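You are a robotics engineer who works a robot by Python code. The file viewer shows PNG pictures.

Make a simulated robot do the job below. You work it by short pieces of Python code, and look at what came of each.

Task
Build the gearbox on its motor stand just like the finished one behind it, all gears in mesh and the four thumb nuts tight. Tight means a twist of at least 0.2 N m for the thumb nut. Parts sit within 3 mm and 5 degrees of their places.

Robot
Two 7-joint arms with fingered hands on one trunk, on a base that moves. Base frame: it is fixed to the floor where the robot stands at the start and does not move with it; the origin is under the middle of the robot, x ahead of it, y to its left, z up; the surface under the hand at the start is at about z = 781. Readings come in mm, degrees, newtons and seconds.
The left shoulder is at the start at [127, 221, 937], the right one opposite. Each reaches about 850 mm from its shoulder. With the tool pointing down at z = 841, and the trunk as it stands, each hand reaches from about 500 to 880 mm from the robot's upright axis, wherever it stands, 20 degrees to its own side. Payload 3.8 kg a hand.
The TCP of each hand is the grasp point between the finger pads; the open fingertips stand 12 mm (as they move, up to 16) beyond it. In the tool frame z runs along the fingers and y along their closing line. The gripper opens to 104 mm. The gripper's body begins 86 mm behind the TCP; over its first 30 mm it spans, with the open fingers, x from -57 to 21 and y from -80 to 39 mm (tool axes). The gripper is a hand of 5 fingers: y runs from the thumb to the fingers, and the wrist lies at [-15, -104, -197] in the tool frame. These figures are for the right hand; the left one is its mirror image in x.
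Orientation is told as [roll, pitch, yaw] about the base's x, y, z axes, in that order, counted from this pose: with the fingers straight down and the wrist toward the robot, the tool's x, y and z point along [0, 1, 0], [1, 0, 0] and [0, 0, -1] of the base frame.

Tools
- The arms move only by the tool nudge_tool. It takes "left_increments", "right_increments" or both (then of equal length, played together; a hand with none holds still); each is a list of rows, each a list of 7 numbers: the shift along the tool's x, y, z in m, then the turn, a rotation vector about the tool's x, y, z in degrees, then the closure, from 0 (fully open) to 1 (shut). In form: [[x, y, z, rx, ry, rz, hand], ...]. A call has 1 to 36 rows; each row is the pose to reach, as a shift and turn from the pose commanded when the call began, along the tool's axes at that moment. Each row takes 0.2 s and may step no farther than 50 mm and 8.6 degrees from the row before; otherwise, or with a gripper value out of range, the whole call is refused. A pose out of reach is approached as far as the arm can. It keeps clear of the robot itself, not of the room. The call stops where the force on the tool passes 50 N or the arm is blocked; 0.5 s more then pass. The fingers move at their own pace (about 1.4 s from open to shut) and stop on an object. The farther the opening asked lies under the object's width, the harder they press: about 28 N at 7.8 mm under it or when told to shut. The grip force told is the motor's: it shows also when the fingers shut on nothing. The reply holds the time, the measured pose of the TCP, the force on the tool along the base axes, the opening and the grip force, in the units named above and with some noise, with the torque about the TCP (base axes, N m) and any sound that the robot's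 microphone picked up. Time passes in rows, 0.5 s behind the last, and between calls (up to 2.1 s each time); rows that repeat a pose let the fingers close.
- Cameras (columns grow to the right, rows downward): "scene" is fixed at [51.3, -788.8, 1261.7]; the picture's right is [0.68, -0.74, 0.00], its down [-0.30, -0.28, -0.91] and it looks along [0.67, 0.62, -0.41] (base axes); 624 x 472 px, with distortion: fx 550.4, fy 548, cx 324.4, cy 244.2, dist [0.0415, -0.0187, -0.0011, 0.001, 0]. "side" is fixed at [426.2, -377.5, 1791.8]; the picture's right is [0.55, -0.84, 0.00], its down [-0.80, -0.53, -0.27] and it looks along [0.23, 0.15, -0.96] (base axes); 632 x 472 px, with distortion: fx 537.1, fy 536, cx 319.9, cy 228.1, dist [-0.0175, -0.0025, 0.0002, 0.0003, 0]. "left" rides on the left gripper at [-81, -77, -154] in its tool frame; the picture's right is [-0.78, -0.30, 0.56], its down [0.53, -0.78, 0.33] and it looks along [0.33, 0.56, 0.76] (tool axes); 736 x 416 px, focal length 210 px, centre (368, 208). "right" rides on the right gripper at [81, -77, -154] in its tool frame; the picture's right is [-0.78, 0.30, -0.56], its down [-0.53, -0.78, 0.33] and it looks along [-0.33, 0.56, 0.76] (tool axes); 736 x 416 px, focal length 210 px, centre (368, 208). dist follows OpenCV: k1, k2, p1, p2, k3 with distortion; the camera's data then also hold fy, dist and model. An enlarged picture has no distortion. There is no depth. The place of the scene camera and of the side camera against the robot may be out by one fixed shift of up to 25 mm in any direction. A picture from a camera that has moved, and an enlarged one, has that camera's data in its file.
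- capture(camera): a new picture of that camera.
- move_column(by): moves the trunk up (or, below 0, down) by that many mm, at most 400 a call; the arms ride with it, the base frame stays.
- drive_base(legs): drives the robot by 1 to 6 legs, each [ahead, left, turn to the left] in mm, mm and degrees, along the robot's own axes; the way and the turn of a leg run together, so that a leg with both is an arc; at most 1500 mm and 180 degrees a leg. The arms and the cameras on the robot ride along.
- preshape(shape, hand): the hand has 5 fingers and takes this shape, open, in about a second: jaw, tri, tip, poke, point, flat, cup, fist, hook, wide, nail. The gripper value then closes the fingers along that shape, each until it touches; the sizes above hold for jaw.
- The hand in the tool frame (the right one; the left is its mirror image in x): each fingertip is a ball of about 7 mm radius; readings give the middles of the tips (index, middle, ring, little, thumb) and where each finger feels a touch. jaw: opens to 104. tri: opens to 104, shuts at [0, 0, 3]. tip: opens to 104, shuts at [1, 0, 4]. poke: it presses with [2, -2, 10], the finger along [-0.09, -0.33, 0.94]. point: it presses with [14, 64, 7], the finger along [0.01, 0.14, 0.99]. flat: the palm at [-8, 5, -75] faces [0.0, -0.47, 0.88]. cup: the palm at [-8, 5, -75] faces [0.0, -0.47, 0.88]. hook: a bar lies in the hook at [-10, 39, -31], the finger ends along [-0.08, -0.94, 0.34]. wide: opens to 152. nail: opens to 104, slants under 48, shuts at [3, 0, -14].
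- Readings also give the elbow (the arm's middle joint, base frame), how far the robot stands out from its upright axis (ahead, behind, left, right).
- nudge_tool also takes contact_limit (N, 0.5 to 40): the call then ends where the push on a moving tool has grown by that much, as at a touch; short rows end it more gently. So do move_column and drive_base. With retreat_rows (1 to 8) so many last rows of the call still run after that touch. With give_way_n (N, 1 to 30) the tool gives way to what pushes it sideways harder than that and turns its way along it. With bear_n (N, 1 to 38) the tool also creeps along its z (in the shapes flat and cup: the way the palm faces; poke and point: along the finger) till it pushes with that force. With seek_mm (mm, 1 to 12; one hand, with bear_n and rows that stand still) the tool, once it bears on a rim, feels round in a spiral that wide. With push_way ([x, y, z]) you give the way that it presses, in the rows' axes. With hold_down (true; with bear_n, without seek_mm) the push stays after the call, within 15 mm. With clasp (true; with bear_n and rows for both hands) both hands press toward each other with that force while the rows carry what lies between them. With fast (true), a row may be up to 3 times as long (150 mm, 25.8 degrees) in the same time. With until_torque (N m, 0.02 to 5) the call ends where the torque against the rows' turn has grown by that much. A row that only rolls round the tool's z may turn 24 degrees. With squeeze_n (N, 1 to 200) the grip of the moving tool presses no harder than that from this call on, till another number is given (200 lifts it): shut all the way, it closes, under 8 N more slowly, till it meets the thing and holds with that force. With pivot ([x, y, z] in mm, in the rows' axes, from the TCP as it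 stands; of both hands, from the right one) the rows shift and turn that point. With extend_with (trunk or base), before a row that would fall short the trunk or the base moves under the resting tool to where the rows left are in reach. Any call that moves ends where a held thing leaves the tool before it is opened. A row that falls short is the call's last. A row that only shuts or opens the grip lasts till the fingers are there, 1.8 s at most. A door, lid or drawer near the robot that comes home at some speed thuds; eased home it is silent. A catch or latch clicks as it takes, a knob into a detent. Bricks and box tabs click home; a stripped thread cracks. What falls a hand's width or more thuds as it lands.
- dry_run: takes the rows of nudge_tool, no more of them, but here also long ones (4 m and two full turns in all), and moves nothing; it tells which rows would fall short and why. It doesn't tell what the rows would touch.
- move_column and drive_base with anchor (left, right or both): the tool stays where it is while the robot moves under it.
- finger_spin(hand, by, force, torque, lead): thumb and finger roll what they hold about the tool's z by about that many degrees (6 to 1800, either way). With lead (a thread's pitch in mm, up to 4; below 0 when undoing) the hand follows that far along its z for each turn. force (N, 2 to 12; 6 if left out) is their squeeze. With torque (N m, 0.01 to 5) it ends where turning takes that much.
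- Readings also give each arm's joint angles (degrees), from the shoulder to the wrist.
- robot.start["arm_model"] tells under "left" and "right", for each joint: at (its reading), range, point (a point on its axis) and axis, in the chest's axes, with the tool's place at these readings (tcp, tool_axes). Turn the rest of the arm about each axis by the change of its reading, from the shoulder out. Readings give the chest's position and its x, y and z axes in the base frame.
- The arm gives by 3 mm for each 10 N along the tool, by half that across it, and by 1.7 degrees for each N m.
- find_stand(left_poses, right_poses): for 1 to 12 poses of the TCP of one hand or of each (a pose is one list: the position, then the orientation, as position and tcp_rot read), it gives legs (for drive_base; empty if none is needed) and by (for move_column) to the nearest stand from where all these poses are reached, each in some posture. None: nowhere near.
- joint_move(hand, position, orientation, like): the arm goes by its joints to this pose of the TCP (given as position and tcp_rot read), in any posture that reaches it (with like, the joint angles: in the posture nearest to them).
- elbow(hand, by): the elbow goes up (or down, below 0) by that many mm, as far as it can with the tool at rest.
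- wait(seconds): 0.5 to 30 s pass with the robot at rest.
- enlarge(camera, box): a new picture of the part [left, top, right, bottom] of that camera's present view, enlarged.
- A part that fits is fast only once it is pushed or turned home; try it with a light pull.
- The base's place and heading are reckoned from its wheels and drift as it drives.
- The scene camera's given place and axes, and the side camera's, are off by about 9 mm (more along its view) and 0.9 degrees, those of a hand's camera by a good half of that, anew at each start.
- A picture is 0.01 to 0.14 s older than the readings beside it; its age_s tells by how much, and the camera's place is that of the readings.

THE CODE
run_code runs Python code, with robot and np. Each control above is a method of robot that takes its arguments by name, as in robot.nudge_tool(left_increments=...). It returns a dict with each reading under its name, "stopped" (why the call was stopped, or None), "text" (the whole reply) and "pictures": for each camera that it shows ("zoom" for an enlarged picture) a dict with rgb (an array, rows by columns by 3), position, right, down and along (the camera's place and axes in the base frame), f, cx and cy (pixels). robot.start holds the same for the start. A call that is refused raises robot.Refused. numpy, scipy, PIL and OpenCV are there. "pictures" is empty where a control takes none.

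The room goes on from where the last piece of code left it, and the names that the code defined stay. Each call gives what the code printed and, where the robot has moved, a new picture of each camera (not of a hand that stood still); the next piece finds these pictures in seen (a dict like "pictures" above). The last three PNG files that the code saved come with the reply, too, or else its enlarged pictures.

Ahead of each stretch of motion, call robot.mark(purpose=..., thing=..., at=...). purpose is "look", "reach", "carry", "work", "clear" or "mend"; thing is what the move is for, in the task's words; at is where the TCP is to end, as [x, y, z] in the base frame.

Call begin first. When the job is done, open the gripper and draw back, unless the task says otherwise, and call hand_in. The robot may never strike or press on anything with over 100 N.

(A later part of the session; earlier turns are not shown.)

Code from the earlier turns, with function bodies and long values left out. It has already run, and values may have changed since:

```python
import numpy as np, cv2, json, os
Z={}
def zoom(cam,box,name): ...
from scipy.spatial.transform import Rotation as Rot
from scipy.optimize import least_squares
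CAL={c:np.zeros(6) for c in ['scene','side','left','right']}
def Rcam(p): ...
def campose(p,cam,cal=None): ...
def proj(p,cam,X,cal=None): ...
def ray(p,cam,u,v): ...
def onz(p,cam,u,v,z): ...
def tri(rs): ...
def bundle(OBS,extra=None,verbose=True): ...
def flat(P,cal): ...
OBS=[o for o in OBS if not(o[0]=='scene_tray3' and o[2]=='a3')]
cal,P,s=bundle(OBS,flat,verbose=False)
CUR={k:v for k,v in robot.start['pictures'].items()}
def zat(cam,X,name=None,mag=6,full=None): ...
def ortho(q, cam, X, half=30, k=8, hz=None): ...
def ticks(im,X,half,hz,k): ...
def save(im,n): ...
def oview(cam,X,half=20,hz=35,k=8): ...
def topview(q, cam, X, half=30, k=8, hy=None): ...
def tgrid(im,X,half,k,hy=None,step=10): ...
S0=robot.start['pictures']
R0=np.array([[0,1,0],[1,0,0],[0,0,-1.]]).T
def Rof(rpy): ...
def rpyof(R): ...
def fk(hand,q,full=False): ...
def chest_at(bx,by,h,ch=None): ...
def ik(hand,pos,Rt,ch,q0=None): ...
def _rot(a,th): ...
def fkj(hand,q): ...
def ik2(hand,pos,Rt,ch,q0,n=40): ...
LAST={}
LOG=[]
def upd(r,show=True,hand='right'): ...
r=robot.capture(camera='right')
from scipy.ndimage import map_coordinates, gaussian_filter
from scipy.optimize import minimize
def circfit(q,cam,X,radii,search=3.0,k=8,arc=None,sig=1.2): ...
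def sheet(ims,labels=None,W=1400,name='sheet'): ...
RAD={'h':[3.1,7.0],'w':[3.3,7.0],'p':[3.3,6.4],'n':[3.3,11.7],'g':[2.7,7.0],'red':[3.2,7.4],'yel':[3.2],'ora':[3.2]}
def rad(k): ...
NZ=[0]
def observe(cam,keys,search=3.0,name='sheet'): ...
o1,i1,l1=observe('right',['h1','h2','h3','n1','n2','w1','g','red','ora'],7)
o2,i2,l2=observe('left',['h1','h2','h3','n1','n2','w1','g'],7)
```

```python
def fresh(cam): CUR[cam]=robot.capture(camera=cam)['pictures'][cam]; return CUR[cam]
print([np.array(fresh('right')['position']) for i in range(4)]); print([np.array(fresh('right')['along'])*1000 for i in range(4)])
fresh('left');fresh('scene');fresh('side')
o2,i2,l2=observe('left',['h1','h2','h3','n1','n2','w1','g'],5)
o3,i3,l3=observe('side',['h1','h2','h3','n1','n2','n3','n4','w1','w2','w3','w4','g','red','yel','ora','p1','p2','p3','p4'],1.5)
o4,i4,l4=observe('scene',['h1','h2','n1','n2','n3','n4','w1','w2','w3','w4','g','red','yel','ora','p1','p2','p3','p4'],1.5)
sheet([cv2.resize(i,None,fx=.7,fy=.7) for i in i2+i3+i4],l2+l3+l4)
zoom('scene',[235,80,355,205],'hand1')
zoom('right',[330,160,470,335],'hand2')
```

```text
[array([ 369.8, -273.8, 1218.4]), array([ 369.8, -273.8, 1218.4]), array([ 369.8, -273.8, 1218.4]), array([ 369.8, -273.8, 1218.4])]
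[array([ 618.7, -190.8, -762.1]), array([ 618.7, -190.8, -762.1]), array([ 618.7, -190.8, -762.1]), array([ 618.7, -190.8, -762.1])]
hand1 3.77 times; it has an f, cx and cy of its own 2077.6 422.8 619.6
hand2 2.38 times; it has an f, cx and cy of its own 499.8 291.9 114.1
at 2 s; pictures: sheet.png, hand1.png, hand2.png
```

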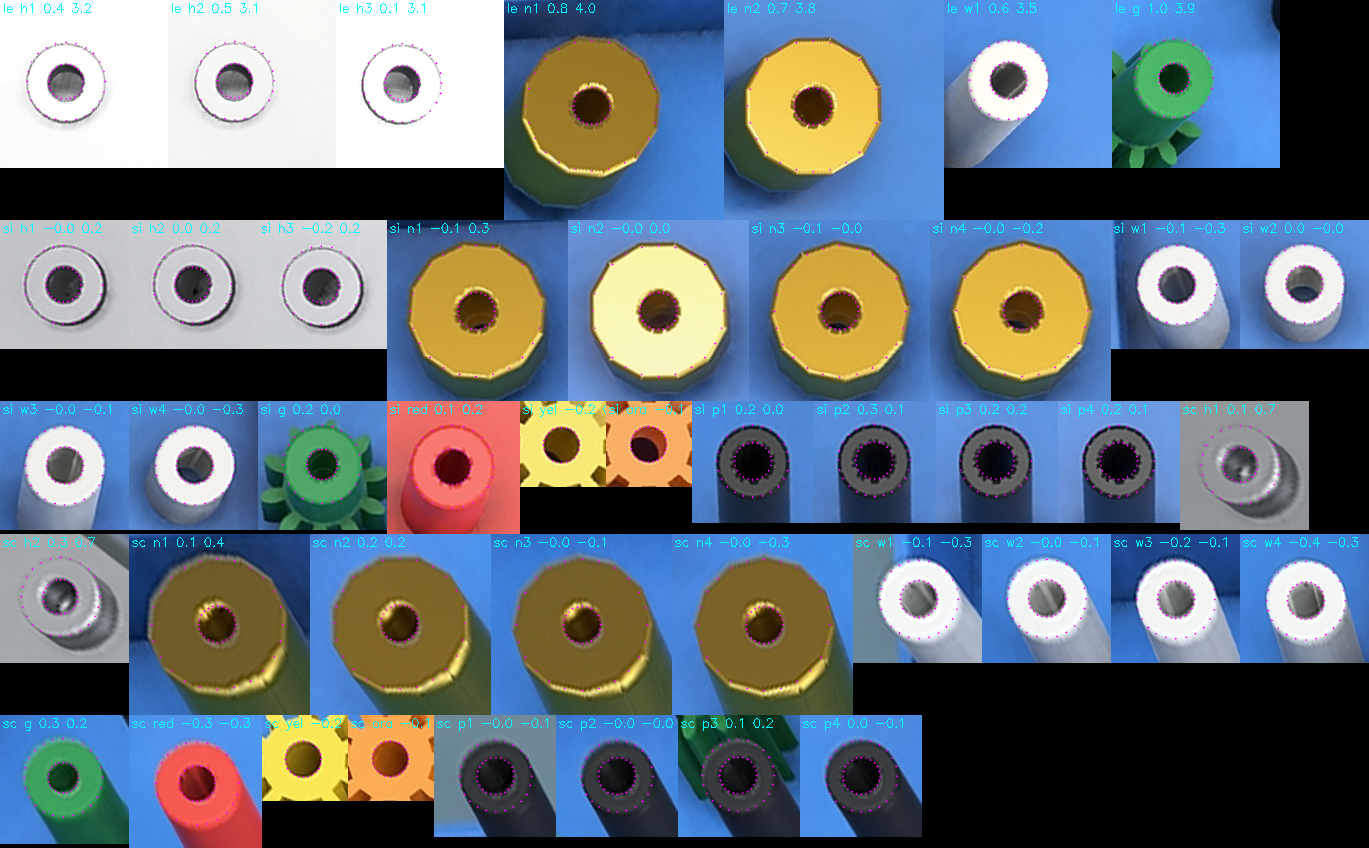

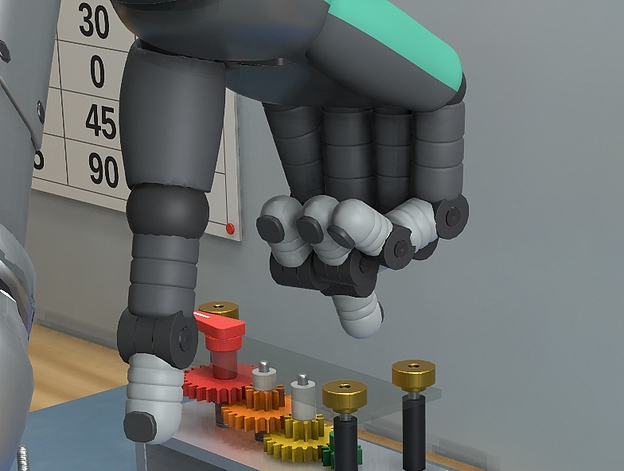

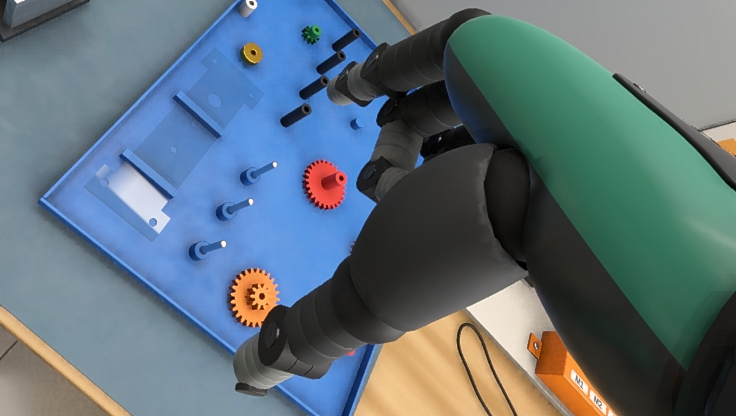

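```python
PRE={n for n in Z if n.split('_')[0] in('left','right') and np.allclose(Z[n]['position'],S0[n.split('_')[0]]['position'])}
mp={'scene_model':dict(m_a1=(298,199),m_a2=(224,175),m_nR1=(379,222),m_nR2=(511,182),m_nL2=(136,68),m_cR1=(388,448),m_cR2=(577,382),m_pw1=(91,83),m_pw2=(118,89)),
    'right_model':dict(m_a1=(428,189),m_a2=(365,114),m_nR1=(510,305),m_nR2=(598,289),m_g=(465,323),m_cL1=(100,50)),
    'left_model':dict(m_a1=(361,201),m_a2=(281,235),m_nR1=(535,166),m_nR2=(500,54),m_nL1=(119,340),m_nL2=(108,237),m_g=(462,205),m_cR1=(626,261),m_cR2=(575,106),m_pw1=(128,276),m_pw2=(155,265))}
zoom('side',[180,0,310,130],'side_model')
mp['side_model']=dict(m_a1=(328,219),m_a2=(277,186),m_nR1=(392,305),m_nR2=(454,232),m_nL1=(134,134),m_nL2=(196,65),m_g=(381,279),m_cR1=(412,395),m_cR2=(496,294),m_cL1=(125,204),m_pw1=(178,105),m_pw2=(198,117))
OBS+= [(n,n.split('_')[0],k,np.array(v,float),1.3) for n,d in mp.items() for k,v in d.items()]
OBS+=o1+o2+o3+[o for o in o4 if o[2][0]!='h']
ODO=np.zeros(3); STN={}
def stkey(o): return (o[1],)+tuple(np.round(Z[o[0]]['position'],1))+tuple(np.round(Z[o[0]]['along'],3))
def bundle2(OBS,extra=None,verbose=True):
    global ODO
    names=[k for k in sorted({o[2] for o in OBS}) if len({stkey(o) for o in OBS if o[2]==k})>=2]
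    O=[o for o in OBS if o[2] in names]; idx={k:i for i,k in enumerate(names)}
    X0=np.array([P[k] if k in P else tri([ray(Z[o[0]],o[1],*o[3]) for o in O if o[2]==k])[0] for k in names])
    cams=['scene','side','left','right']; st=sorted({stkey(o) for o in O}); G=[]
    for s in st:
        os_=[o for o in O if stkey(o)==s]; p=Z[os_[0][0]]
        f=np.array([Z[o[0]]['f'] for o in os_]); ab=np.array([(o[3]-[Z[o[0]]['cx'],Z[o[0]]['cy']])/Z[o[0]]['f'] for o in os_])
        G.append(dict(cam=s[0],C=np.array(p['position'],float),R=Rcam(p),pre=os_[0][0] in PRE,i=np.array([idx[o[2]] for o in os_]),ab=ab,w=(f/np.array([o[4] for o in os_]))[:,None],f=f,os=os_))
    n0=30+6*len(st); Rs={c:Rcam(S0[c]) for c in cams}
    def errs(x):
        X=x[n0:].reshape(-1,3); out=[]
        for j,g in enumerate(G):
            c=x[6*cams.index(g['cam']):][:6]; C=g['C']+g['R']@c[:3]; R=g['R']@cv2.Rodrigues(np.radians(c[3:]))[0]
            if g['cam'] in('left','right'):
                d=x[30+6*j:36+6*j]; C=C+d[:3]; R=cv2.Rodrigues(np.radians(d[3:]))[0]@R
            if g['pre']:
                Rz=_rot([0,0,1],np.radians(x[29])); C=Rz@C+[x[27],x[28],0]; R=Rz@R
            y=(X[g['i']]-C)@R; out.append(y[:,:2]/y[:,2:]-g['ab'])
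        return out
    def res(x):
        r=[(e*g['w']).ravel() for e,g in zip(errs(x),G)]; sh=x[24:27]
        for i,c in enumerate(cams):
            cal=x[6*i:6*i+6]
            if i<2: r+=[(cal[:3]-Rs[c].T@sh)/np.array([4,4,8]),cal[3:]/0.55]
            else: r+=[cal[:3]/np.array([2.5,2.5,4.5]),cal[3:]/0.33]
        r+=[sh/14,x[27:30]/[5,5,.5],(x[30:n0].reshape(-1,6)/[.25,.25,.25,.04,.04,.04]).ravel()]
        if extra: r.append(np.array(extra(dict(zip(names,x[n0:].reshape(-1,3))),{c:x[6*i:6*i+6] for i,c in enumerate(cams)})))
        return np.concatenate(r)
    x0=np.concatenate([CAL[c] for c in cams]+[np.zeros(3),ODO,np.zeros(6*len(st)),X0.ravel()])
    s=least_squares(res,x0,loss='soft_l1',f_scale=2,max_nfev=30); x=s.x
    cov=np.linalg.inv(s.jac.T@s.jac); sd=np.sqrt(np.diag(cov))
    for i,c in enumerate(cams): CAL[c]=x[6*i:6*i+6].copy()
    ODO=x[27:30].copy(); P.update(dict(zip(names,x[n0:].reshape(-1,3))))
    if verbose:
        for i,c in enumerate(cams): print(c,CAL[c],'sd',sd[6*i:6*i+6])
        print('odo',ODO)
        for j,(e,g) in enumerate(zip(errs(x),G)):
            e=e*g['f'][:,None]; print(st[j][:4],'n',len(e),'rms %.2f'%np.sqrt((e**2).mean()),'d',x[30+6*j:36+6*j],[(o[2],np.round(ee,1).tolist()) for o,ee in zip(g['os'],e) if np.abs(ee).max()>2.5])
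bundle2(OBS,flat)
for k in P: print(k,P[k])
```

```text
side_model 3.60 times; it has an f, cx and cy of its own 1931.4 586.6 826.0
scene [-0.66  4.62  6.45 -0.17 -0.38 -0.03] sd [3.75 3.41 5.51 0.08 0.19 0.1 ]
side [ 2.27  0.37  4.58 -0.34  0.66 -0.22] sd [3.21 3.   4.9  0.15 0.15 0.19]
left [ 0.43 -2.55 -0.07 -0.45  0.37  0.19] sd [2.14 2.22 3.1  0.15 0.13 0.16]
right [-2.14  0.7  -4.57  0.27 -0.34  0.05] sd [2.19 2.12 3.   0.14 0.12 0.16]
odo [0.43 2.21 0.05]
('left', np.float64(520.0), np.float64(-71.7), np.float64(1264.8)) n 24 rms 0.45 d [-0.03  0.05 -0.01  0.01  0.01  0.04] []
('left', np.float64(547.8), np.float64(-34.7), np.float64(1264.6)) n 18 rms 0.49 d [ 0.06 -0.05  0.02 -0.01 -0.01 -0.04] []
('right', np.float64(289.0), np.float64(-260.4), np.float64(1218.6)) n 27 rms 0.47 d [ 0.03 -0.04  0.02  0.   -0.02 -0.05] []
('right', np.float64(369.8), np.float64(-273.8), np.float64(1218.4)) n 15 rms 0.30 d [-0.06  0.04 -0.03 -0.    0.02  0.05] []
('scene', np.float64(51.3), np.float64(-788.8), np.float64(1261.7)) n 58 rms 0.40 d [ 0. -0. -0. -0.  0. -0.] []
('side', np.float64(426.2), np.float64(-377.5), np.float64(1791.8)) n 69 rms 0.43 d [ 0.  0.  0. -0. -0. -0.] []
a1 [ 617.21 -379.18  839.77]
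a2 [ 571.91 -381.5   839.78]
a3 [ 526.59 -383.43  839.74]
cA [655.3   50.22 841.69]
cB [579.54  60.96 841.69]
cC [ 629.84 -147.81  841.73]
cD [ 554.27 -138.05  841.66]
g [ 824.54 -332.11  803.02]
h1 [607.   -23.23 844.08]
h2 [602.67 -57.24 844.1 ]
h3 [598.25 -93.28 844.15]
mt [611.29   8.8  857.9 ]
n1 [ 871.29 -283.83  797.99]
n2 [ 729.49 -295.47  797.95]
n3 [ 852.18 -424.27  797.96]
n4 [ 827.35 -504.15  797.91]
ora [ 529.77 -452.44  803.9 ]
p1 [ 847.99 -368.2   827.26]
p2 [ 799.65 -370.54  827.26]
p3 [ 751.29 -372.89  827.29]
p4 [ 702.91 -375.17  827.28]
peg [ 776.91 -446.93  796.12]
red [ 677.81 -453.53  819.25]
tA [640.68  37.47 901.47]
tB [588.94  44.2  901.42]
tC [ 619.52 -132.2   901.48]
tD [ 567.6  -125.92  901.46]
w1 [ 772.59 -255.25  805.11]
w2 [ 787.44 -410.34  794.89]
w3 [ 864.77 -466.66  805.  ]
yel [ 649.28 -543.88  803.93]
cv1 [ 683.16 -275.87  799.82]
cv2 [ 685.46 -328.08  800.42]
cv3 [ 511.73 -283.48  800.04]
cv4 [ 514.28 -336.07  800.34]
big [ 648.19 -303.51  800.71]
s2 [ 611.74 -305.09  800.49]
s1 [ 577.5  -306.95  800.37]
pw1 [ 541.93 -535.06  800.61]
pw2 [ 547.99 -547.84  801.29]
w4 [ 793.95 -565.64  794.78]
m_a1 [845.01  45.3  889.79]
m_a2 [846.68  79.51 889.61]
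m_cL1 [812.31 166.93 841.81]
m_cR1 [803.16 -32.94 842.17]
m_cR2 [879.69 -36.4  842.28]
m_g [844.45  13.69 860.77]
m_nL1 [824.36 154.11 901.39]
m_nL2 [875.75 151.01 903.54]
m_nR1 [815.91 -17.98 903.4 ]
m_nR2 [868.64 -20.06 903.32]
m_pw1 [849.66 143.13 905.58]
m_pw2 [848.81 129.63 906.31]
at 2 s; pictures: side_model.png
```

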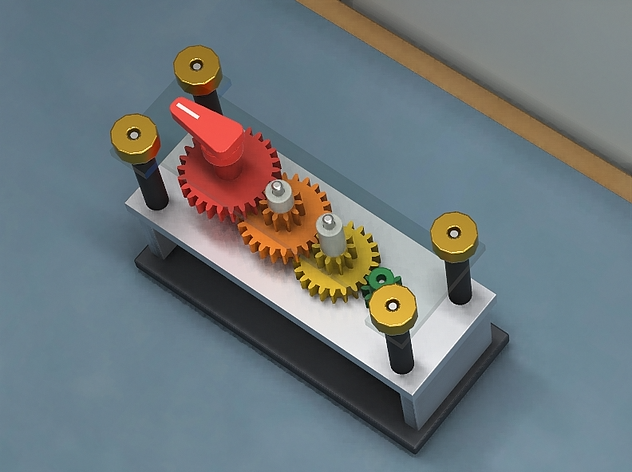

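```python
from scipy.spatial.transform import Slerp
def meas(h='right'): return np.array(LAST[h+'_position'],float),Rof(LAST[h+'_tcp_rot'])
CMD={h:meas(h) for h in('left','right')}
CMD['right']=(CMD['right'][0],Rof([0,0,13.95])); CMD['left']=(CMD['left'][0],Rof([0,0,13.9]))
GRIP={'left':0.0,'right':0.0}
def clos(w): return float(np.clip(1-w/104.,0,1))
def asR(o): return Rof([0,0,o]) if np.isscalar(o) else (np.array(o) if np.ndim(o)==2 else Rof(o))
def plan(h,pts,ori=None,grip=None,v=42.,blend=30.,n=None,comp=True,gspan=(0,1),ospan=(0,1),acc=14.,wmax=7.5):
    p0,Rc=CMD[h]; off=(p0-meas(h)[0]) if comp else np.zeros(3)
    W=[p0]+[np.array(p,float)+off for p in pts]; D=[W[0]]
    for i in range(1,len(W)-1):
        a,b,c=W[i-1:i+2]; la,lc=np.linalg.norm(a-b),np.linalg.norm(c-b)
        A=b+(a-b)/max(la,1e-6)*min(blend,la*.5); Cc=b+(c-b)/max(lc,1e-6)*min(blend,lc*.5)
        D+=[(1-t)**2*A+2*t*(1-t)*b+t*t*Cc for t in np.linspace(0,1,12)]
    D=np.array(D+[W[-1]]); s=np.r_[0,np.cumsum(np.linalg.norm(np.diff(D,axis=0),axis=1)+1e-9)]; L=s[-1]
    R1=Rc if ori is None else asR(ori); rv=Rot.from_matrix(Rc.T@R1).as_rotvec(); ang=np.degrees(np.linalg.norm(rv))
    def prof(n):
        k=np.arange(n)+.5; w=np.minimum(np.minimum(k,n-k)*acc,v); return np.cumsum(w)/w.sum(),w.sum()
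    def sp(u,a): return np.clip((u-a[0])/(a[1]-a[0]),0,1)
    if n is None:
        n=1
        while prof(n)[1]<L or np.diff(np.r_[0,sp(prof(n)[0],ospan)]).max()*ang>wmax: n+=1
    u=prof(n)[0]; g0=GRIP[h]; g1=g0 if grip is None else grip; rows=[]
    for t in u:
        p=np.array([np.interp(t*L,s,D[:,j]) for j in range(3)])
        rows.append([*(Rc.T@(p-p0)/1000),*np.degrees(rv*sp(t,ospan)),float(g0+(g1-g0)*sp(t,gspan))])
    return [[float(x) for x in r] for r in rows]
def commit(h,rows,r):
    p0,Rc=CMD[h]; e=rows[-1]
    if not r['stopped']: CMD[h]=(p0+Rc@np.array(e[:3])*1000,Rc@Rot.from_rotvec(np.radians(e[3:6])).as_matrix())
    else: CMD[h]=(meas(h)[0],Rc if np.abs(np.array(rows)[:,3:6]).max()<1e-6 else meas(h)[1])
    GRIP[h]=e[6]
def play(right=None,left=None,show=True,**kw):
    a={}
    if right: a['right_increments']=right
    if left: a['left_increments']=left
    r=upd(robot.nudge_tool(**a,**kw),show,'right' if right else 'left'); LOG.append(r['text'])
    if right: commit('right',right,r)
    if left: commit('left',left,r)
    extra=[l for l in r['text'].split('\n') if not any(l.startswith(x) for x in('clock','left_','right_','trunk travel','robot x','stands out','chest '))]
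    if extra: print('   >>',' | '.join(extra))
    return r
def go(pts,ori=None,grip=None,kw={},**k): return play(right=plan('right',pts,ori,grip,**k),**kw)
hov=np.array([*P['a1'][:2],872])
rl=plan('left',[[615,200,1080],[620,240,940]],-55,blend=80); n=len(rl)
rr=plan('right',[[600,-378,930],hov],20,clos(26),blend=60,n=n)
print(n); d=robot.dry_run(left_increments=rl,right_increments=rr); print(d['text'])
```

```text
13
every row is in reach
left fingertips at the last pose, as now bent (base frame): [[648.0, 189.0, 937.0], [662.0, 198.0, 936.0], [677.0, 207.0, 940.0], [687.0, 218.0, 959.0], [585.0, 288.0, 938.0]]
right fingertips at the last pose, as now bent (base frame): [[671.0, -359.0, 870.0], [616.0, -389.0, 919.0], [618.0, -405.0, 925.0], [619.0, -417.0, 929.0], [561.0, -400.0, 871.0]]
at 2 s; pictures: scene, side
```

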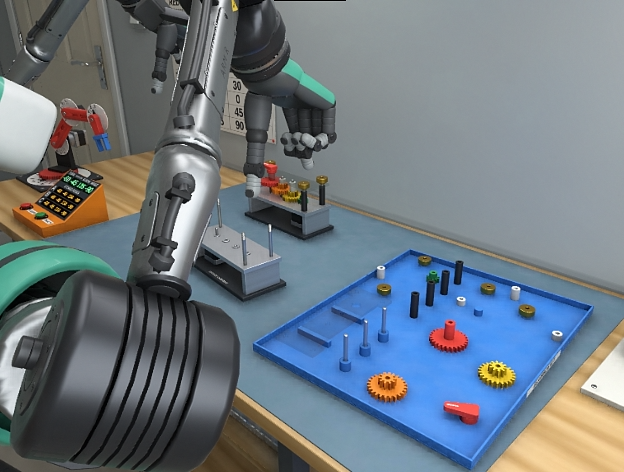

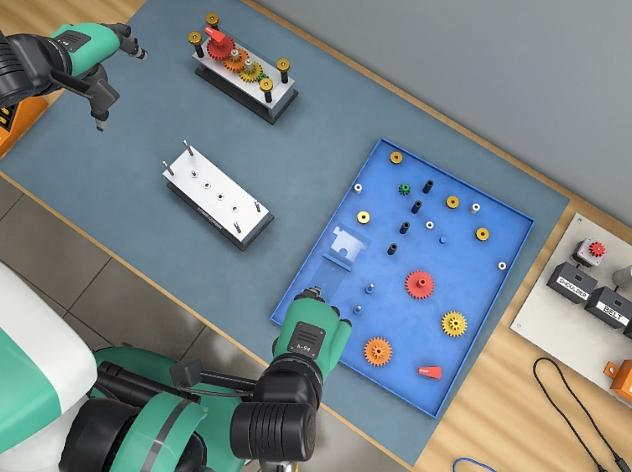

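```python
hov=np.array([*P['a1'][:2],862])
rr=plan('right',[[600,-378,930],hov],20,clos(26),blend=60,n=n)
robot.mark(purpose='reach',thing='axle',at=hov.tolist())
r=play(right=rr,left=rl); print(r['text'])
```

```text
t=5.6 stop: None | pos [616.3, -380.2, 862.1] rot [0.1, 0.1, 20.1] F [0.3, -0.3, 0.3] M [-0.01, -0.04, -0.03] w 27.7 gf 0.0
   >> left joints allow a turn about the tool's z of: [40.0, -170.0] | right joints allow a turn about the tool's z of: [170.0, -90.0]
clock: 5.6
left_position: [619.5, 240.2, 939.3]
left_tcp_rot: [-0.1, -0.3, -54.8]
left_force: [0.4, 0.5, -0.6]
left_moment: [0.01, 0.03, -0.03]
left_gripper_width: 103.6
left_gripper_force: 0.2
left_shape: jaw
left_fingertips: [[-6.1, 58.1, 2.8], [10.5, 58.8, 4.0], [28.9, 60.0, -1.1], [43.1, 56.5, -19.5], [0.5, -58.6, 2.5]]
left_joint angles: [111.1, 34.7, -45.3, 68.6, 93.2, -98.3, -33.2]
left_elbow: [305.6, 358.3, 941.0]
right_position: [616.3, -380.2, 862.1]
right_tcp_rot: [0.1, 0.1, 20.1]
right_force: [0.3, -0.3, 0.3]
right_moment: [-0.01, -0.04, -0.03]
right_gripper_width: 27.7
right_gripper_force: 0.0
right_shape: tip
right_fingertips: [[0.6, 19.1, 3.3], [-8.6, -3.2, -47.1], [-24.7, -6.7, -54.8], [-36.5, -8.0, -61.6], [0.0, -21.0, 2.9]]
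right_joint angles: [72.2, 110.3, -34.9, 116.8, 103.1, -60.0, 9.5]
right_elbow: [222.2, -558.0, 1011.6]
left joints allow a turn about the tool's z of: [40.0, -170.0]
right joints allow a turn about the tool's z of: [170.0, -90.0]
trunk travel left (down, up): [-50.0, 406.0]
robot x, y, heading: [28.1, -92.1, 13.8]
stands out: [725.0, 343.0, 447.0, 569.0]
chest position: [114.9, -69.3, 953.7]
chest axes: [[0.8834, 0.2196, -0.4139], [-0.2412, 0.9705, 0.0001], [0.4017, 0.0998, 0.9103]]
at 6 s; pictures: scene, right, left, side
```

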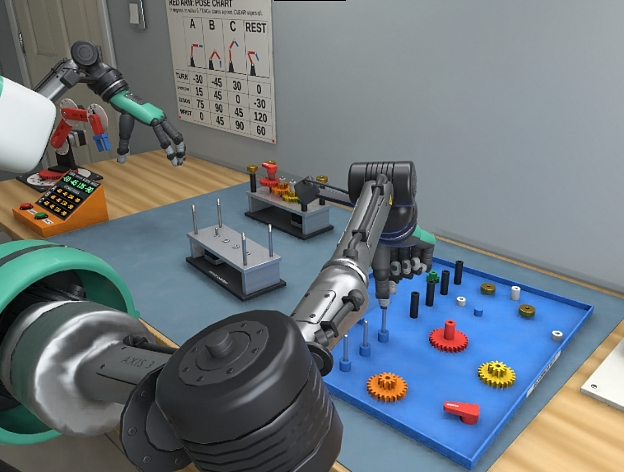

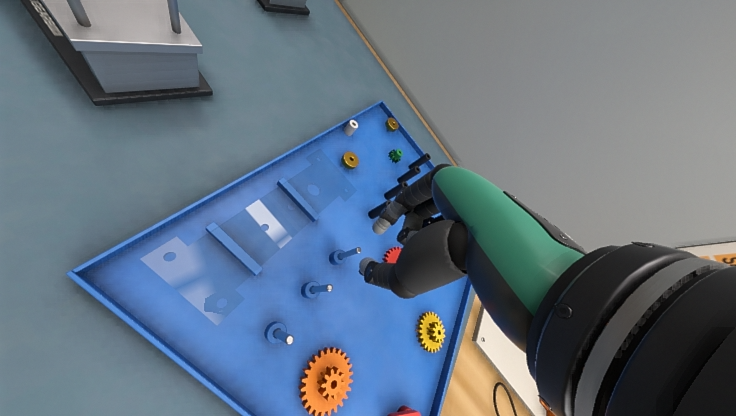

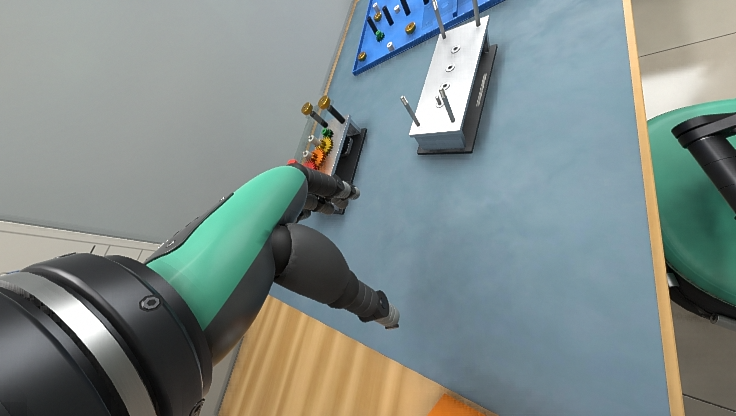

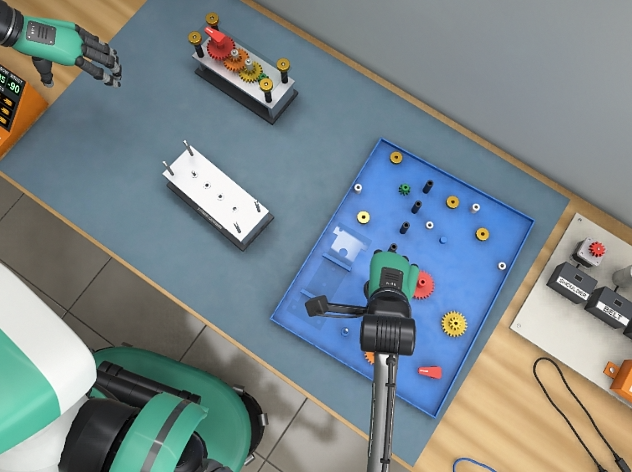

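```python
for c in CUR: fresh(c)
RAD['a']=[2.1]; RAD['t']=[2.1]; RAD['mt']=[1.7]
o1,i1,l1=observe('right',['n1','n2','w1','g','yel','ora','a1','a2','a3'],3)
o2,i2,l2=observe('left',['h1','h2','h3','n1','n2','w1','g','tA','tB','mt'],3)
sheet(i1+i2,l1+l2)
def toolpt(v,h='right'):
    p,R=meas(h); return p+R@np.array(v,float)
def drawtips(q,cam,h='right',r=7):
    im=q['rgb'].copy(); C,_=campose(q,cam)
    for t in LAST[h+'_fingertips']:
        X=toolpt(t,h); uv=proj(q,cam,X); Cq,Rq=campose(q,cam); d=(X-Cq)/np.linalg.norm(X-Cq); e1=np.cross(d,[0,0,1]); e1/=np.linalg.norm(e1); e2=np.cross(d,e1)
        for th in np.linspace(0,2*np.pi,24,endpoint=False):
            w=proj(q,cam,X+r*(np.cos(th)*e1+np.sin(th)*e2)); cv2.circle(im,(int(round(w[0])),int(round(w[1]))),1,(255,0,255),-1)
        cv2.circle(im,(int(round(uv[0])),int(round(uv[1]))),2,(255,0,0),-1)
    return im
q=zat('right',toolpt([0,0,5])); save(drawtips(q,'right'),'t1')
q=zat('scene',toolpt([0,0,0])); save(drawtips(q,'scene'),'t2')
```

```text
at 6 s; pictures: sheet.png, t1.png, t2.png
```

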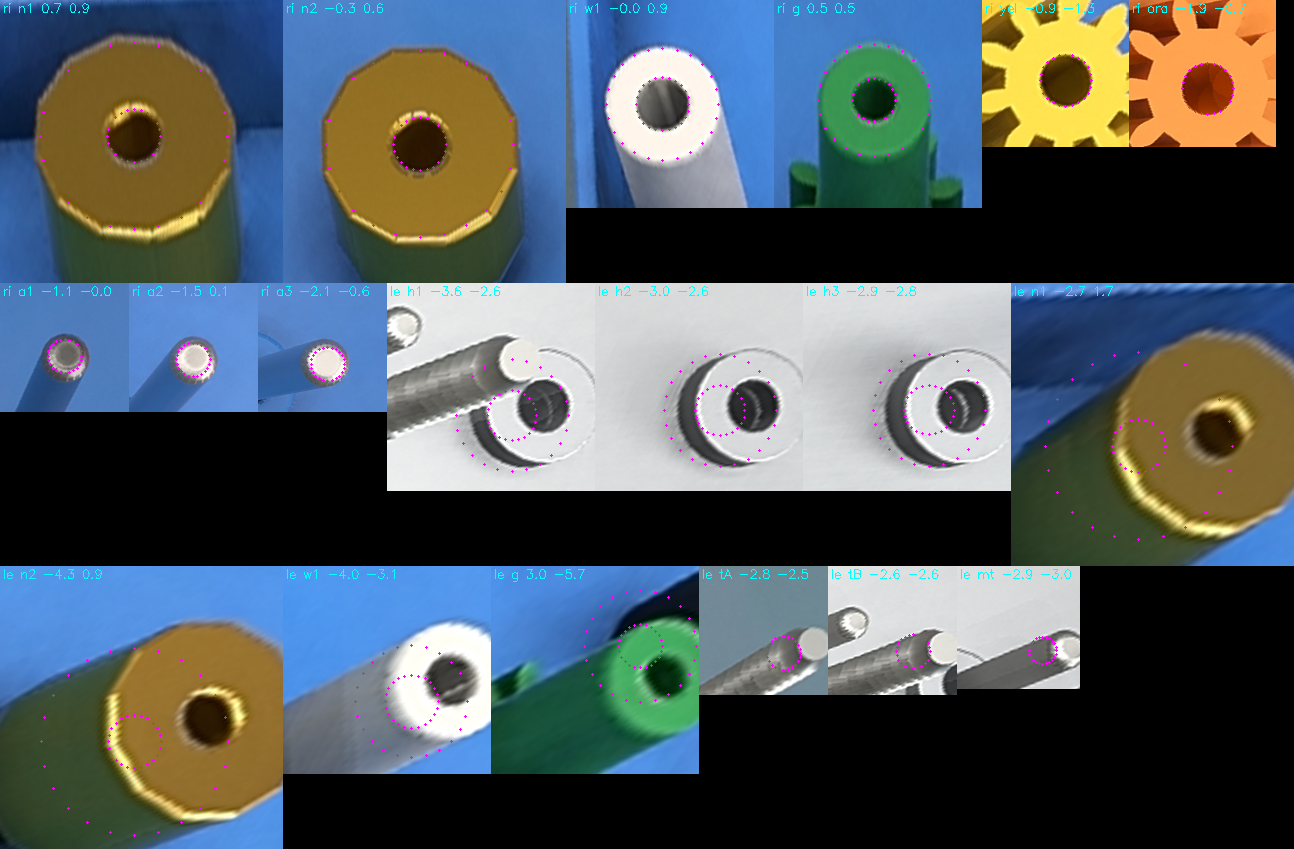

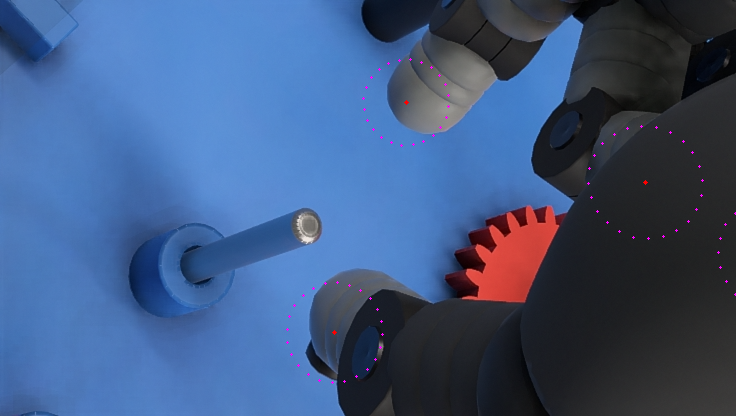

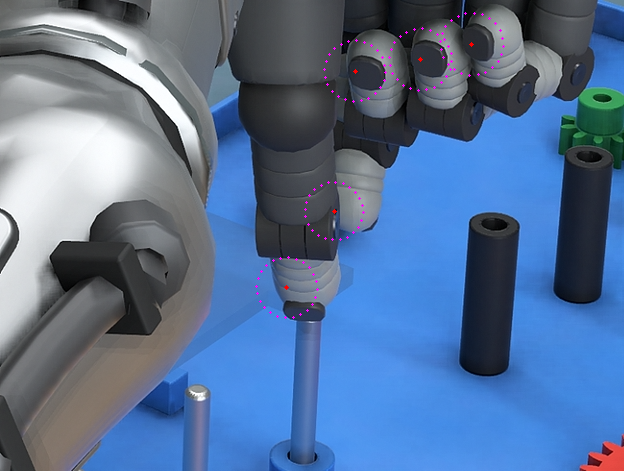

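```python
o2,i2,l2=observe('left',['h2','h3','n1','n2','w1','g'],12)
sheet(i2,l2)
zat('right',toolpt([0,0,5]),'right_tip1'); zat('scene',toolpt([0,0,0]),'scene_tip1')
KNOWN={'I1':toolpt(LAST['right_fingertips'][0]),'T1':toolpt(LAST['right_fingertips'][4])}
OBS+=o1+o2+[('right_tip1','right','I1',np.array([429,92.]),3),('right_tip1','right','T1',np.array([358,317.]),4),('scene_tip1','scene','I1',np.array([355,205.]),3),('scene_tip1','scene','T1',np.array([306,284.]),3)]
def extra(P_,cal):
    r=flat(P_,cal)
    for k,X in KNOWN.items(): r+=list((P_[k]-X)/0.4)
    return r
bundle2(OBS,extra)
for k in ['a1','a2','a3','h1','h2','h3','mt','tA','cA','n1','w2','I1','T1']: print(k,P[k])
print(KNOWN)
q=zat('right',toolpt([0,0,5])); save(drawtips(q,'right'),'t1')
q=zat('scene',toolpt([0,0,0])); save(drawtips(q,'scene'),'t2')
```

```text
scene [-6.3   5.43  9.22 -0.19 -0.32  0.02] sd [1.4  1.11 1.27 0.07 0.08 0.06]
side [-0.97  3.58  9.11 -0.38  0.62 -0.13] sd [1.96 2.05 1.28 0.12 0.11 0.08]
left [ 1.34  1.23 -0.3  -0.48  0.47  0.31] sd [0.63 0.7  0.88 0.08 0.06 0.08]
right [-5.66  2.02 -5.49  0.2  -0.36  0.11] sd [0.6  0.59 0.88 0.08 0.07 0.07]
odo [-0.2   1.11  0.07]
('left', np.float64(508.2), np.float64(256.3), np.float64(1092.6)) n 6 rms 0.20 d [ 0.1  -0.06  0.06 -0.02 -0.01 -0.01] []
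('left', np.float64(520.0), np.float64(-71.7), np.float64(1264.8)) n 24 rms 0.45 d [ 0.    0.04 -0.04  0.01  0.    0.04] []
('left', np.float64(547.8), np.float64(-34.7), np.float64(1264.6)) n 18 rms 0.47 d [-0.1  -0.12 -0.02 -0.02  0.03 -0.02] []
('right', np.float64(289.0), np.float64(-260.4), np.float64(1218.6)) n 27 rms 0.49 d [-0.01 -0.04  0.11  0.   -0.03 -0.04] []
('right', np.float64(369.8), np.float64(-273.8), np.float64(1218.4)) n 15 rms 0.33 d [-0.41 -0.    0.1  -0.01  0.03  0.06] []
('right', np.float64(515.8), np.float64(-330.4), np.float64(1016.4)) n 11 rms 0.66 d [ 0.32  0.08 -0.24  0.01 -0.   -0.01] [('T1', [0.4, 2.9])]
('scene', np.float64(51.3), np.float64(-788.8), np.float64(1261.7)) n 60 rms 0.45 d [-0.  0. -0. -0.  0.  0.] []
('side', np.float64(426.2), np.float64(-377.5), np.float64(1791.8)) n 69 rms 0.46 d [-0.  0. -0. -0.  0.  0.] []
a1 [ 611.39 -377.14  840.55]
a2 [ 566.39 -379.28  840.54]
a3 [ 521.19 -381.69  840.62]
h1 [601.95 -23.37 844.57]
h2 [597.57 -57.18 844.59]
h3 [593.1  -93.01 844.65]
mt [606.27   8.46 858.29]
tA [635.56  36.9  901.61]
cA [650.    49.48 842.25]
n1 [ 863.91 -282.71  798.82]
w2 [ 780.44 -408.32  795.81]
I1 [ 634.12 -373.06  858.89]
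T1 [ 596.6  -387.18  859.19]
{'I1': array([ 634.02, -373.07,  858.77]), 'T1': array([ 596.57, -387.41,  859.24])}
at 6 s; pictures: sheet.png, t1.png, t2.png
```

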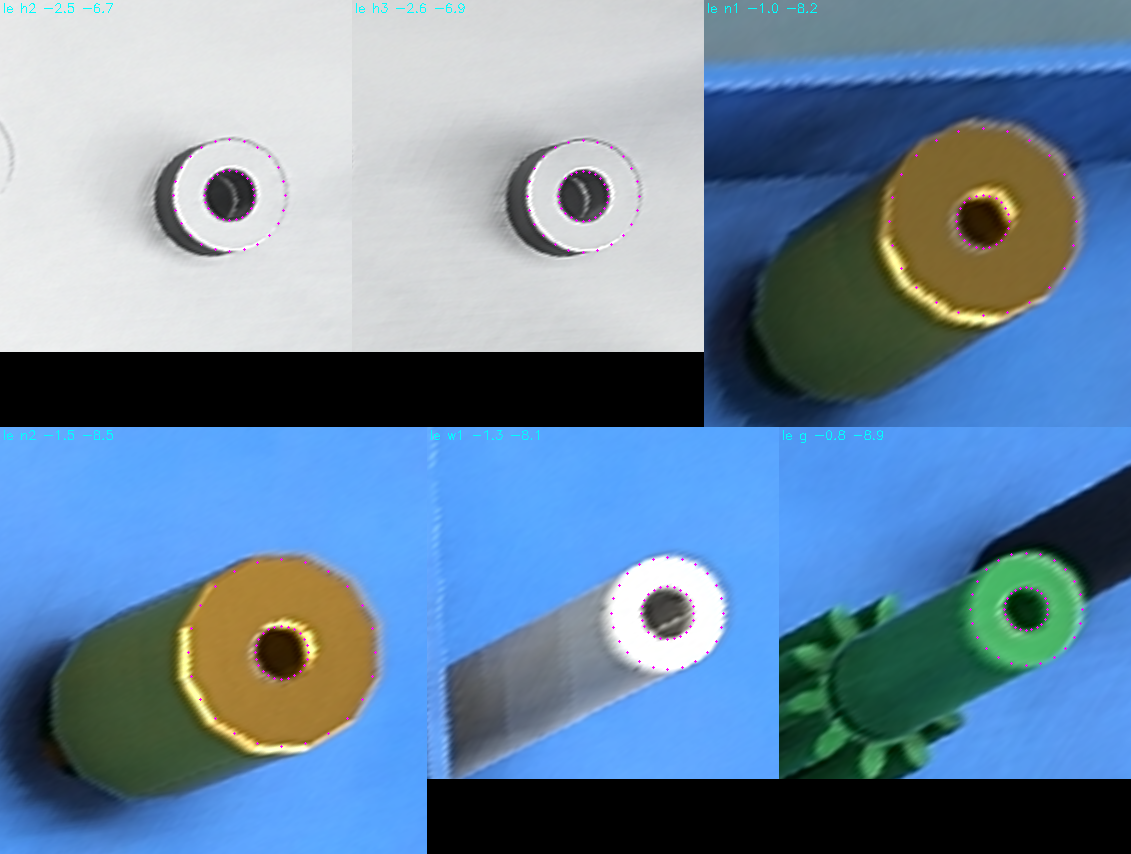

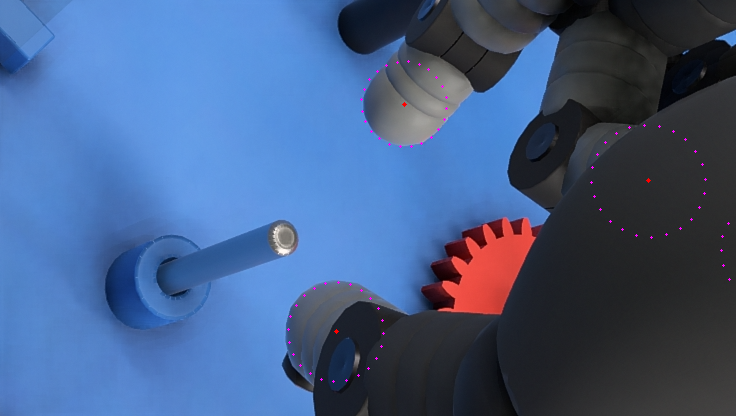

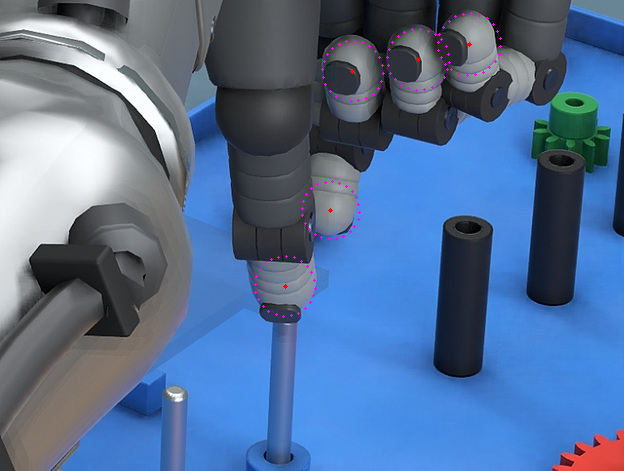

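```python
def tcp_for(X,ori,pt):  # TCP position that puts the tool point pt at X
    return np.array(X,float)-asR(ori)@np.array(pt,float)
PINCH=np.array([0.5,-0.6,3.5])
def still(h='right',g=None,n=1): return [[0,0,0,0,0,0,GRIP[h] if g is None else g]]*n
def tips(): print('tips',LAST['right_fingertips'][0],LAST['right_fingertips'][4],{k:v for k,v in LAST.items() if 'touch' in k})
tgt=tcp_for([*P['a1'][:2],828.5],20,PINCH)
robot.mark(purpose='reach',thing='axle',at=tgt.tolist())
r=go([tgt+[0,0,18],tgt],20,clos(20),v=14,acc=8); tips()
for c in ['right','scene']: fresh(c)
q=zat('right',toolpt([0,0,15])); save(drawtips(q,'right'),'t1')
q=zat('scene',toolpt([0,0,10])); save(drawtips(q,'scene'),'t2'); print(tgt)
```

```text
t=7.0 stop: None | pos [613.5, -375.2, 831.3] rot [0.1, 0.1, 20.1] F [-1.0, -0.2, -0.3] M [0.0, -0.01, 0.02] w 19.4 gf 0.0
   >> right joints allow a turn about the tool's z of: [170.0, -100.0]
tips [0.8, 16.8, 3.5] [-0.1, -18.5, 2.9] {}
[ 612.13 -377.4   832.  ]
at 7 s; pictures: scene, right, side, t1.png, t2.png
```

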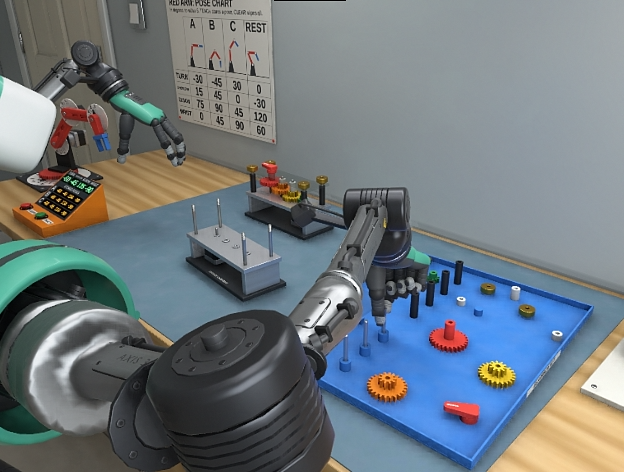

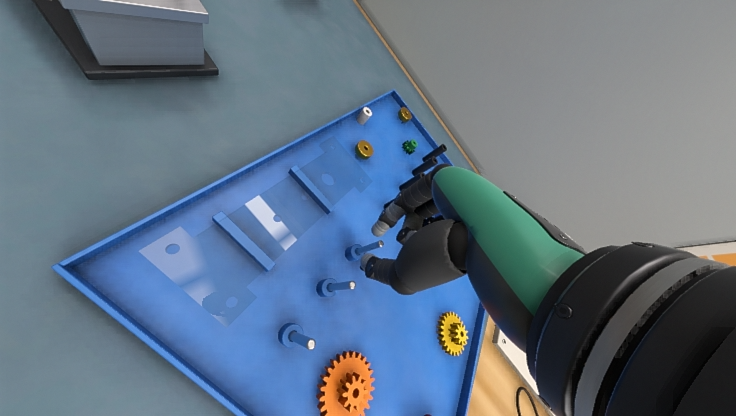

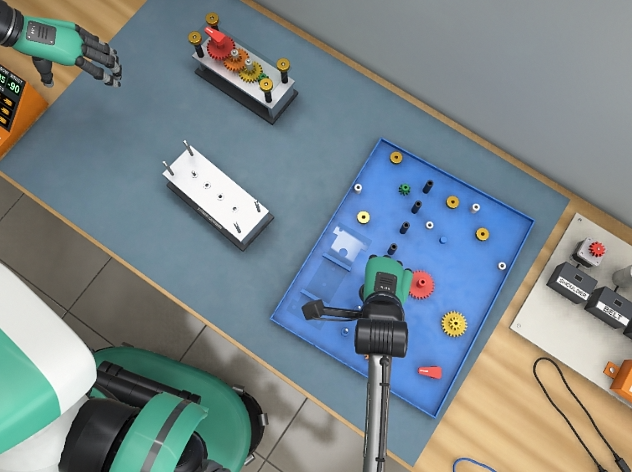

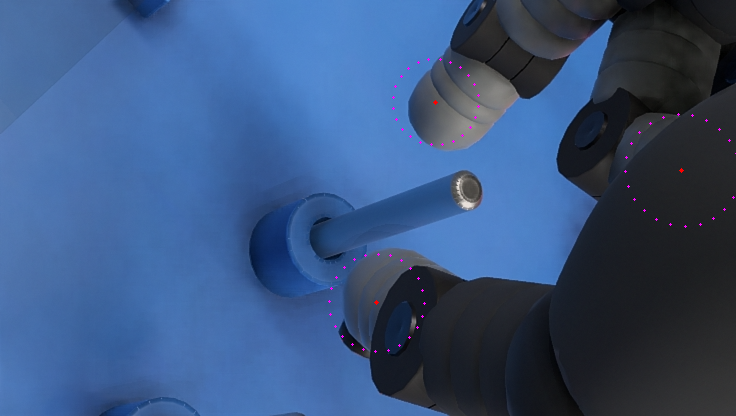

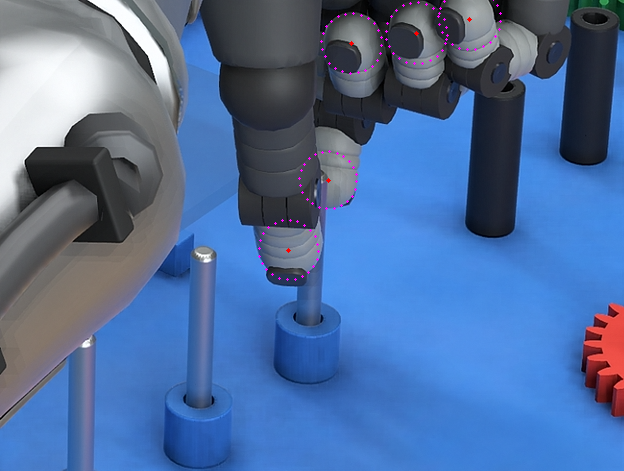

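```python
r=robot.capture(camera='right'); print({k:v for k,v in r.items() if k!='pictures'})
p=r['pictures']['right']; print(p['position'],p['age_s'],Rcam(p).T*1000)
print('seen',seen['right']['position'], seen['right']['age_s'])
pm,Rm=meas(); print('cam in tool by reply',Rm.T@(p['position']-pm)); print(Rm.T@Rcam(p))
print('CMD',CMD['right'][0],rpyof(CMD['right'][1]))
for nm,pp,rd in [('start',S0['right'],robot.start)]:
    Rm0=Rof(rd['right_tcp_rot']); print(Rm0.T@(pp['position']-np.array(rd['right_position']))); print(1000*Rm0.T@Rcam(pp))
print(LOG[-1])
```

```text
{'stopped': None, 'text': 'taken', 'taken': ''}
[ 513.1 -326.7  987.4] 0.085 [[ 544.06 -628.    556.44]
 [-547.93 -768.16 -331.21]
 [ 635.43 -124.69 -762.02]]
seen [ 513.1 -326.7  987.4] 0.085
cam in tool by reply [  80.32  -77.89 -155.82]
[[-0.78 -0.53 -0.34]
 [ 0.29 -0.78  0.56]
 [-0.56  0.33  0.76]]
CMD [ 613.04 -376.38  831.9 ] [ 0.  0. 20.]
[  79.73  -76.86 -154.4 ]
[[-776.71 -533.83 -334.27]
 [ 295.97 -777.81  554.46]
 [-555.98  331.72  762.13]]
clock: 7.0
left_position: [619.5, 240.1, 939.5]
left_tcp_rot: [-0.1, -0.3, -54.7]
left_force: [0.0, 0.1, 0.2]
left_moment: [0.01, 0.02, -0.03]
left_gripper_width: 103.6
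left_gripper_force: 0.1
left_shape: jaw
left_fingertips: [[-6.1, 58.1, 2.8], [10.5, 58.8, 4.0], [28.9, 60.0, -1.1], [43.1, 56.5, -19.5], [0.5, -58.6, 2.5]]
left_joint angles: [111.1, 34.6, -45.3, 68.6, 93.1, -98.3, -33.1]
left_elbow: [305.6, 358.3, 941.0]
right_position: [613.5, -375.2, 831.3]
right_tcp_rot: [0.1, 0.1, 20.1]
right_force: [-1.0, -0.2, -0.3]
right_moment: [0.0, -0.01, 0.02]
right_gripper_width: 19.4
right_gripper_force: 0.0
right_shape: tip
right_fingertips: [[0.8, 16.8, 3.5], [-8.7, -3.7, -47.2], [-24.7, -6.7, -54.8], [-37.0, -7.4, -61.4], [-0.1, -18.5, 2.9]]
right_joint angles: [71.8, 112.2, -40.0, 119.9, 101.3, -54.2, 10.5]
right_elbow: [218.0, -556.9, 1018.4]
right joints allow a turn about the tool's z of: [170.0, -100.0]
trunk travel left (down, up): [-50.0, 406.0]
robot x, y, heading: [28.1, -92.1, 13.8]
stands out: [725.0, 343.0, 447.0, 567.0]
chest position: [115.0, -69.3, 953.7]
chest axes: [[0.8834, 0.2196, -0.4139], [-0.2412, 0.9705, 0.0], [0.4017, 0.0998, 0.9103]]
at 7 s; pictures: none, as the robot has not moved
```

```python
C0=np.array([80.7,-77.3,-154.3])
_R=np.array([[0.2969,-0.7757,0.5569],[-0.7768,-0.5354,-0.3317],[0.5555,-0.3341,-0.7615]]).T
U,_,Vt=np.linalg.svd(R0.T@_R); RTC=U@Vt
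def tool_of(p):
    R=Rcam(p)@RTC.T; return np.array(p['position'],float)-R@C0,R
def meas(h='right'):
    if h=='right': return tool_of(CUR['right'])
    return np.array(LAST[h+'_position'],float),Rof(LAST[h+'_tcp_rot'])
fresh('right'); print(meas()[0],rpyof(meas()[1]))
pt,Rt=tool_of(Z['right_tip1']); print(pt,rpyof(Rt))
KNOWN={'I1':pt+Rt@[0.6,19.1,3.3],'T1':pt+Rt@[0,-21,2.9]}
o1,i1,l1=observe('right',['n1','n2','w1','g','yel','ora','a1','a2','a3'],3); sheet(i1,l1)
OBS+=o1
bundle2(OBS,extra)
pt,Rt=meas(); print('axle top in tool',Rt.T@(P['a1']-pt))
q=zat('right',toolpt([0,0,15]),'right_tip2'); save(drawtips(q,'right'),'t1')
q=zat('scene',toolpt([0,0,10]),'scene_tip2'); save(drawtips(q,'scene'),'t2')
```

```text
[ 613.15 -376.21  833.01] [ 0.02  0.05 19.94]
[ 615.76 -379.55  861.84] [ 0.16  0.03 19.93]
scene [-8.06  6.16 10.01 -0.16 -0.24  0.  ] sd [1.38 1.08 1.24 0.06 0.08 0.06]
side [-2.64  4.69 10.09 -0.32  0.68 -0.08] sd [1.92 2.01 1.24 0.11 0.11 0.07]
left [ 1.39  1.95  0.11 -0.42  0.47  0.33] sd [0.63 0.69 0.87 0.08 0.06 0.08]
right [-7.21  2.46 -5.4   0.23 -0.29  0.19] sd [0.55 0.55 0.86 0.07 0.06 0.07]
odo [-0.13  1.04  0.08]
('left', np.float64(508.2), np.float64(256.3), np.float64(1092.6)) n 6 rms 0.19 d [ 0.08 -0.05  0.05 -0.01 -0.01 -0.01] []
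('left', np.float64(520.0), np.float64(-71.7), np.float64(1264.8)) n 24 rms 0.44 d [-0.03  0.05 -0.06  0.01  0.01  0.03] []
('left', np.float64(547.8), np.float64(-34.7), np.float64(1264.6)) n 18 rms 0.48 d [-0.05 -0.11  0.   -0.02  0.02 -0.02] []
('right', np.float64(289.0), np.float64(-260.4), np.float64(1218.6)) n 27 rms 0.47 d [ 0.03 -0.05  0.09  0.   -0.03 -0.04] []
('right', np.float64(369.8), np.float64(-273.8), np.float64(1218.4)) n 15 rms 0.34 d [-0.22 -0.02  0.12 -0.03  0.02  0.07] []
('right', np.float64(513.1), np.float64(-326.7), np.float64(987.4)) n 9 rms 0.26 d [-0.4  -0.07 -0.56  0.06  0.02 -0.02] []
('right', np.float64(515.8), np.float64(-330.4), np.float64(1016.4)) n 11 rms 0.71 d [ 0.81  0.16  0.15 -0.03 -0.02  0.  ] [('T1', [0.2, 3.1])]
('scene', np.float64(51.3), np.float64(-788.8), np.float64(1261.7)) n 60 rms 0.44 d [ 0. -0. -0.  0.  0. -0.] []
('side', np.float64(426.2), np.float64(-377.5), np.float64(1791.8)) n 69 rms 0.46 d [-0. -0. -0.  0.  0. -0.] []
axle top in tool [ 0.48 -2.09 -7.22]
at 7 s; pictures: sheet.png, t1.png, t2.png
```

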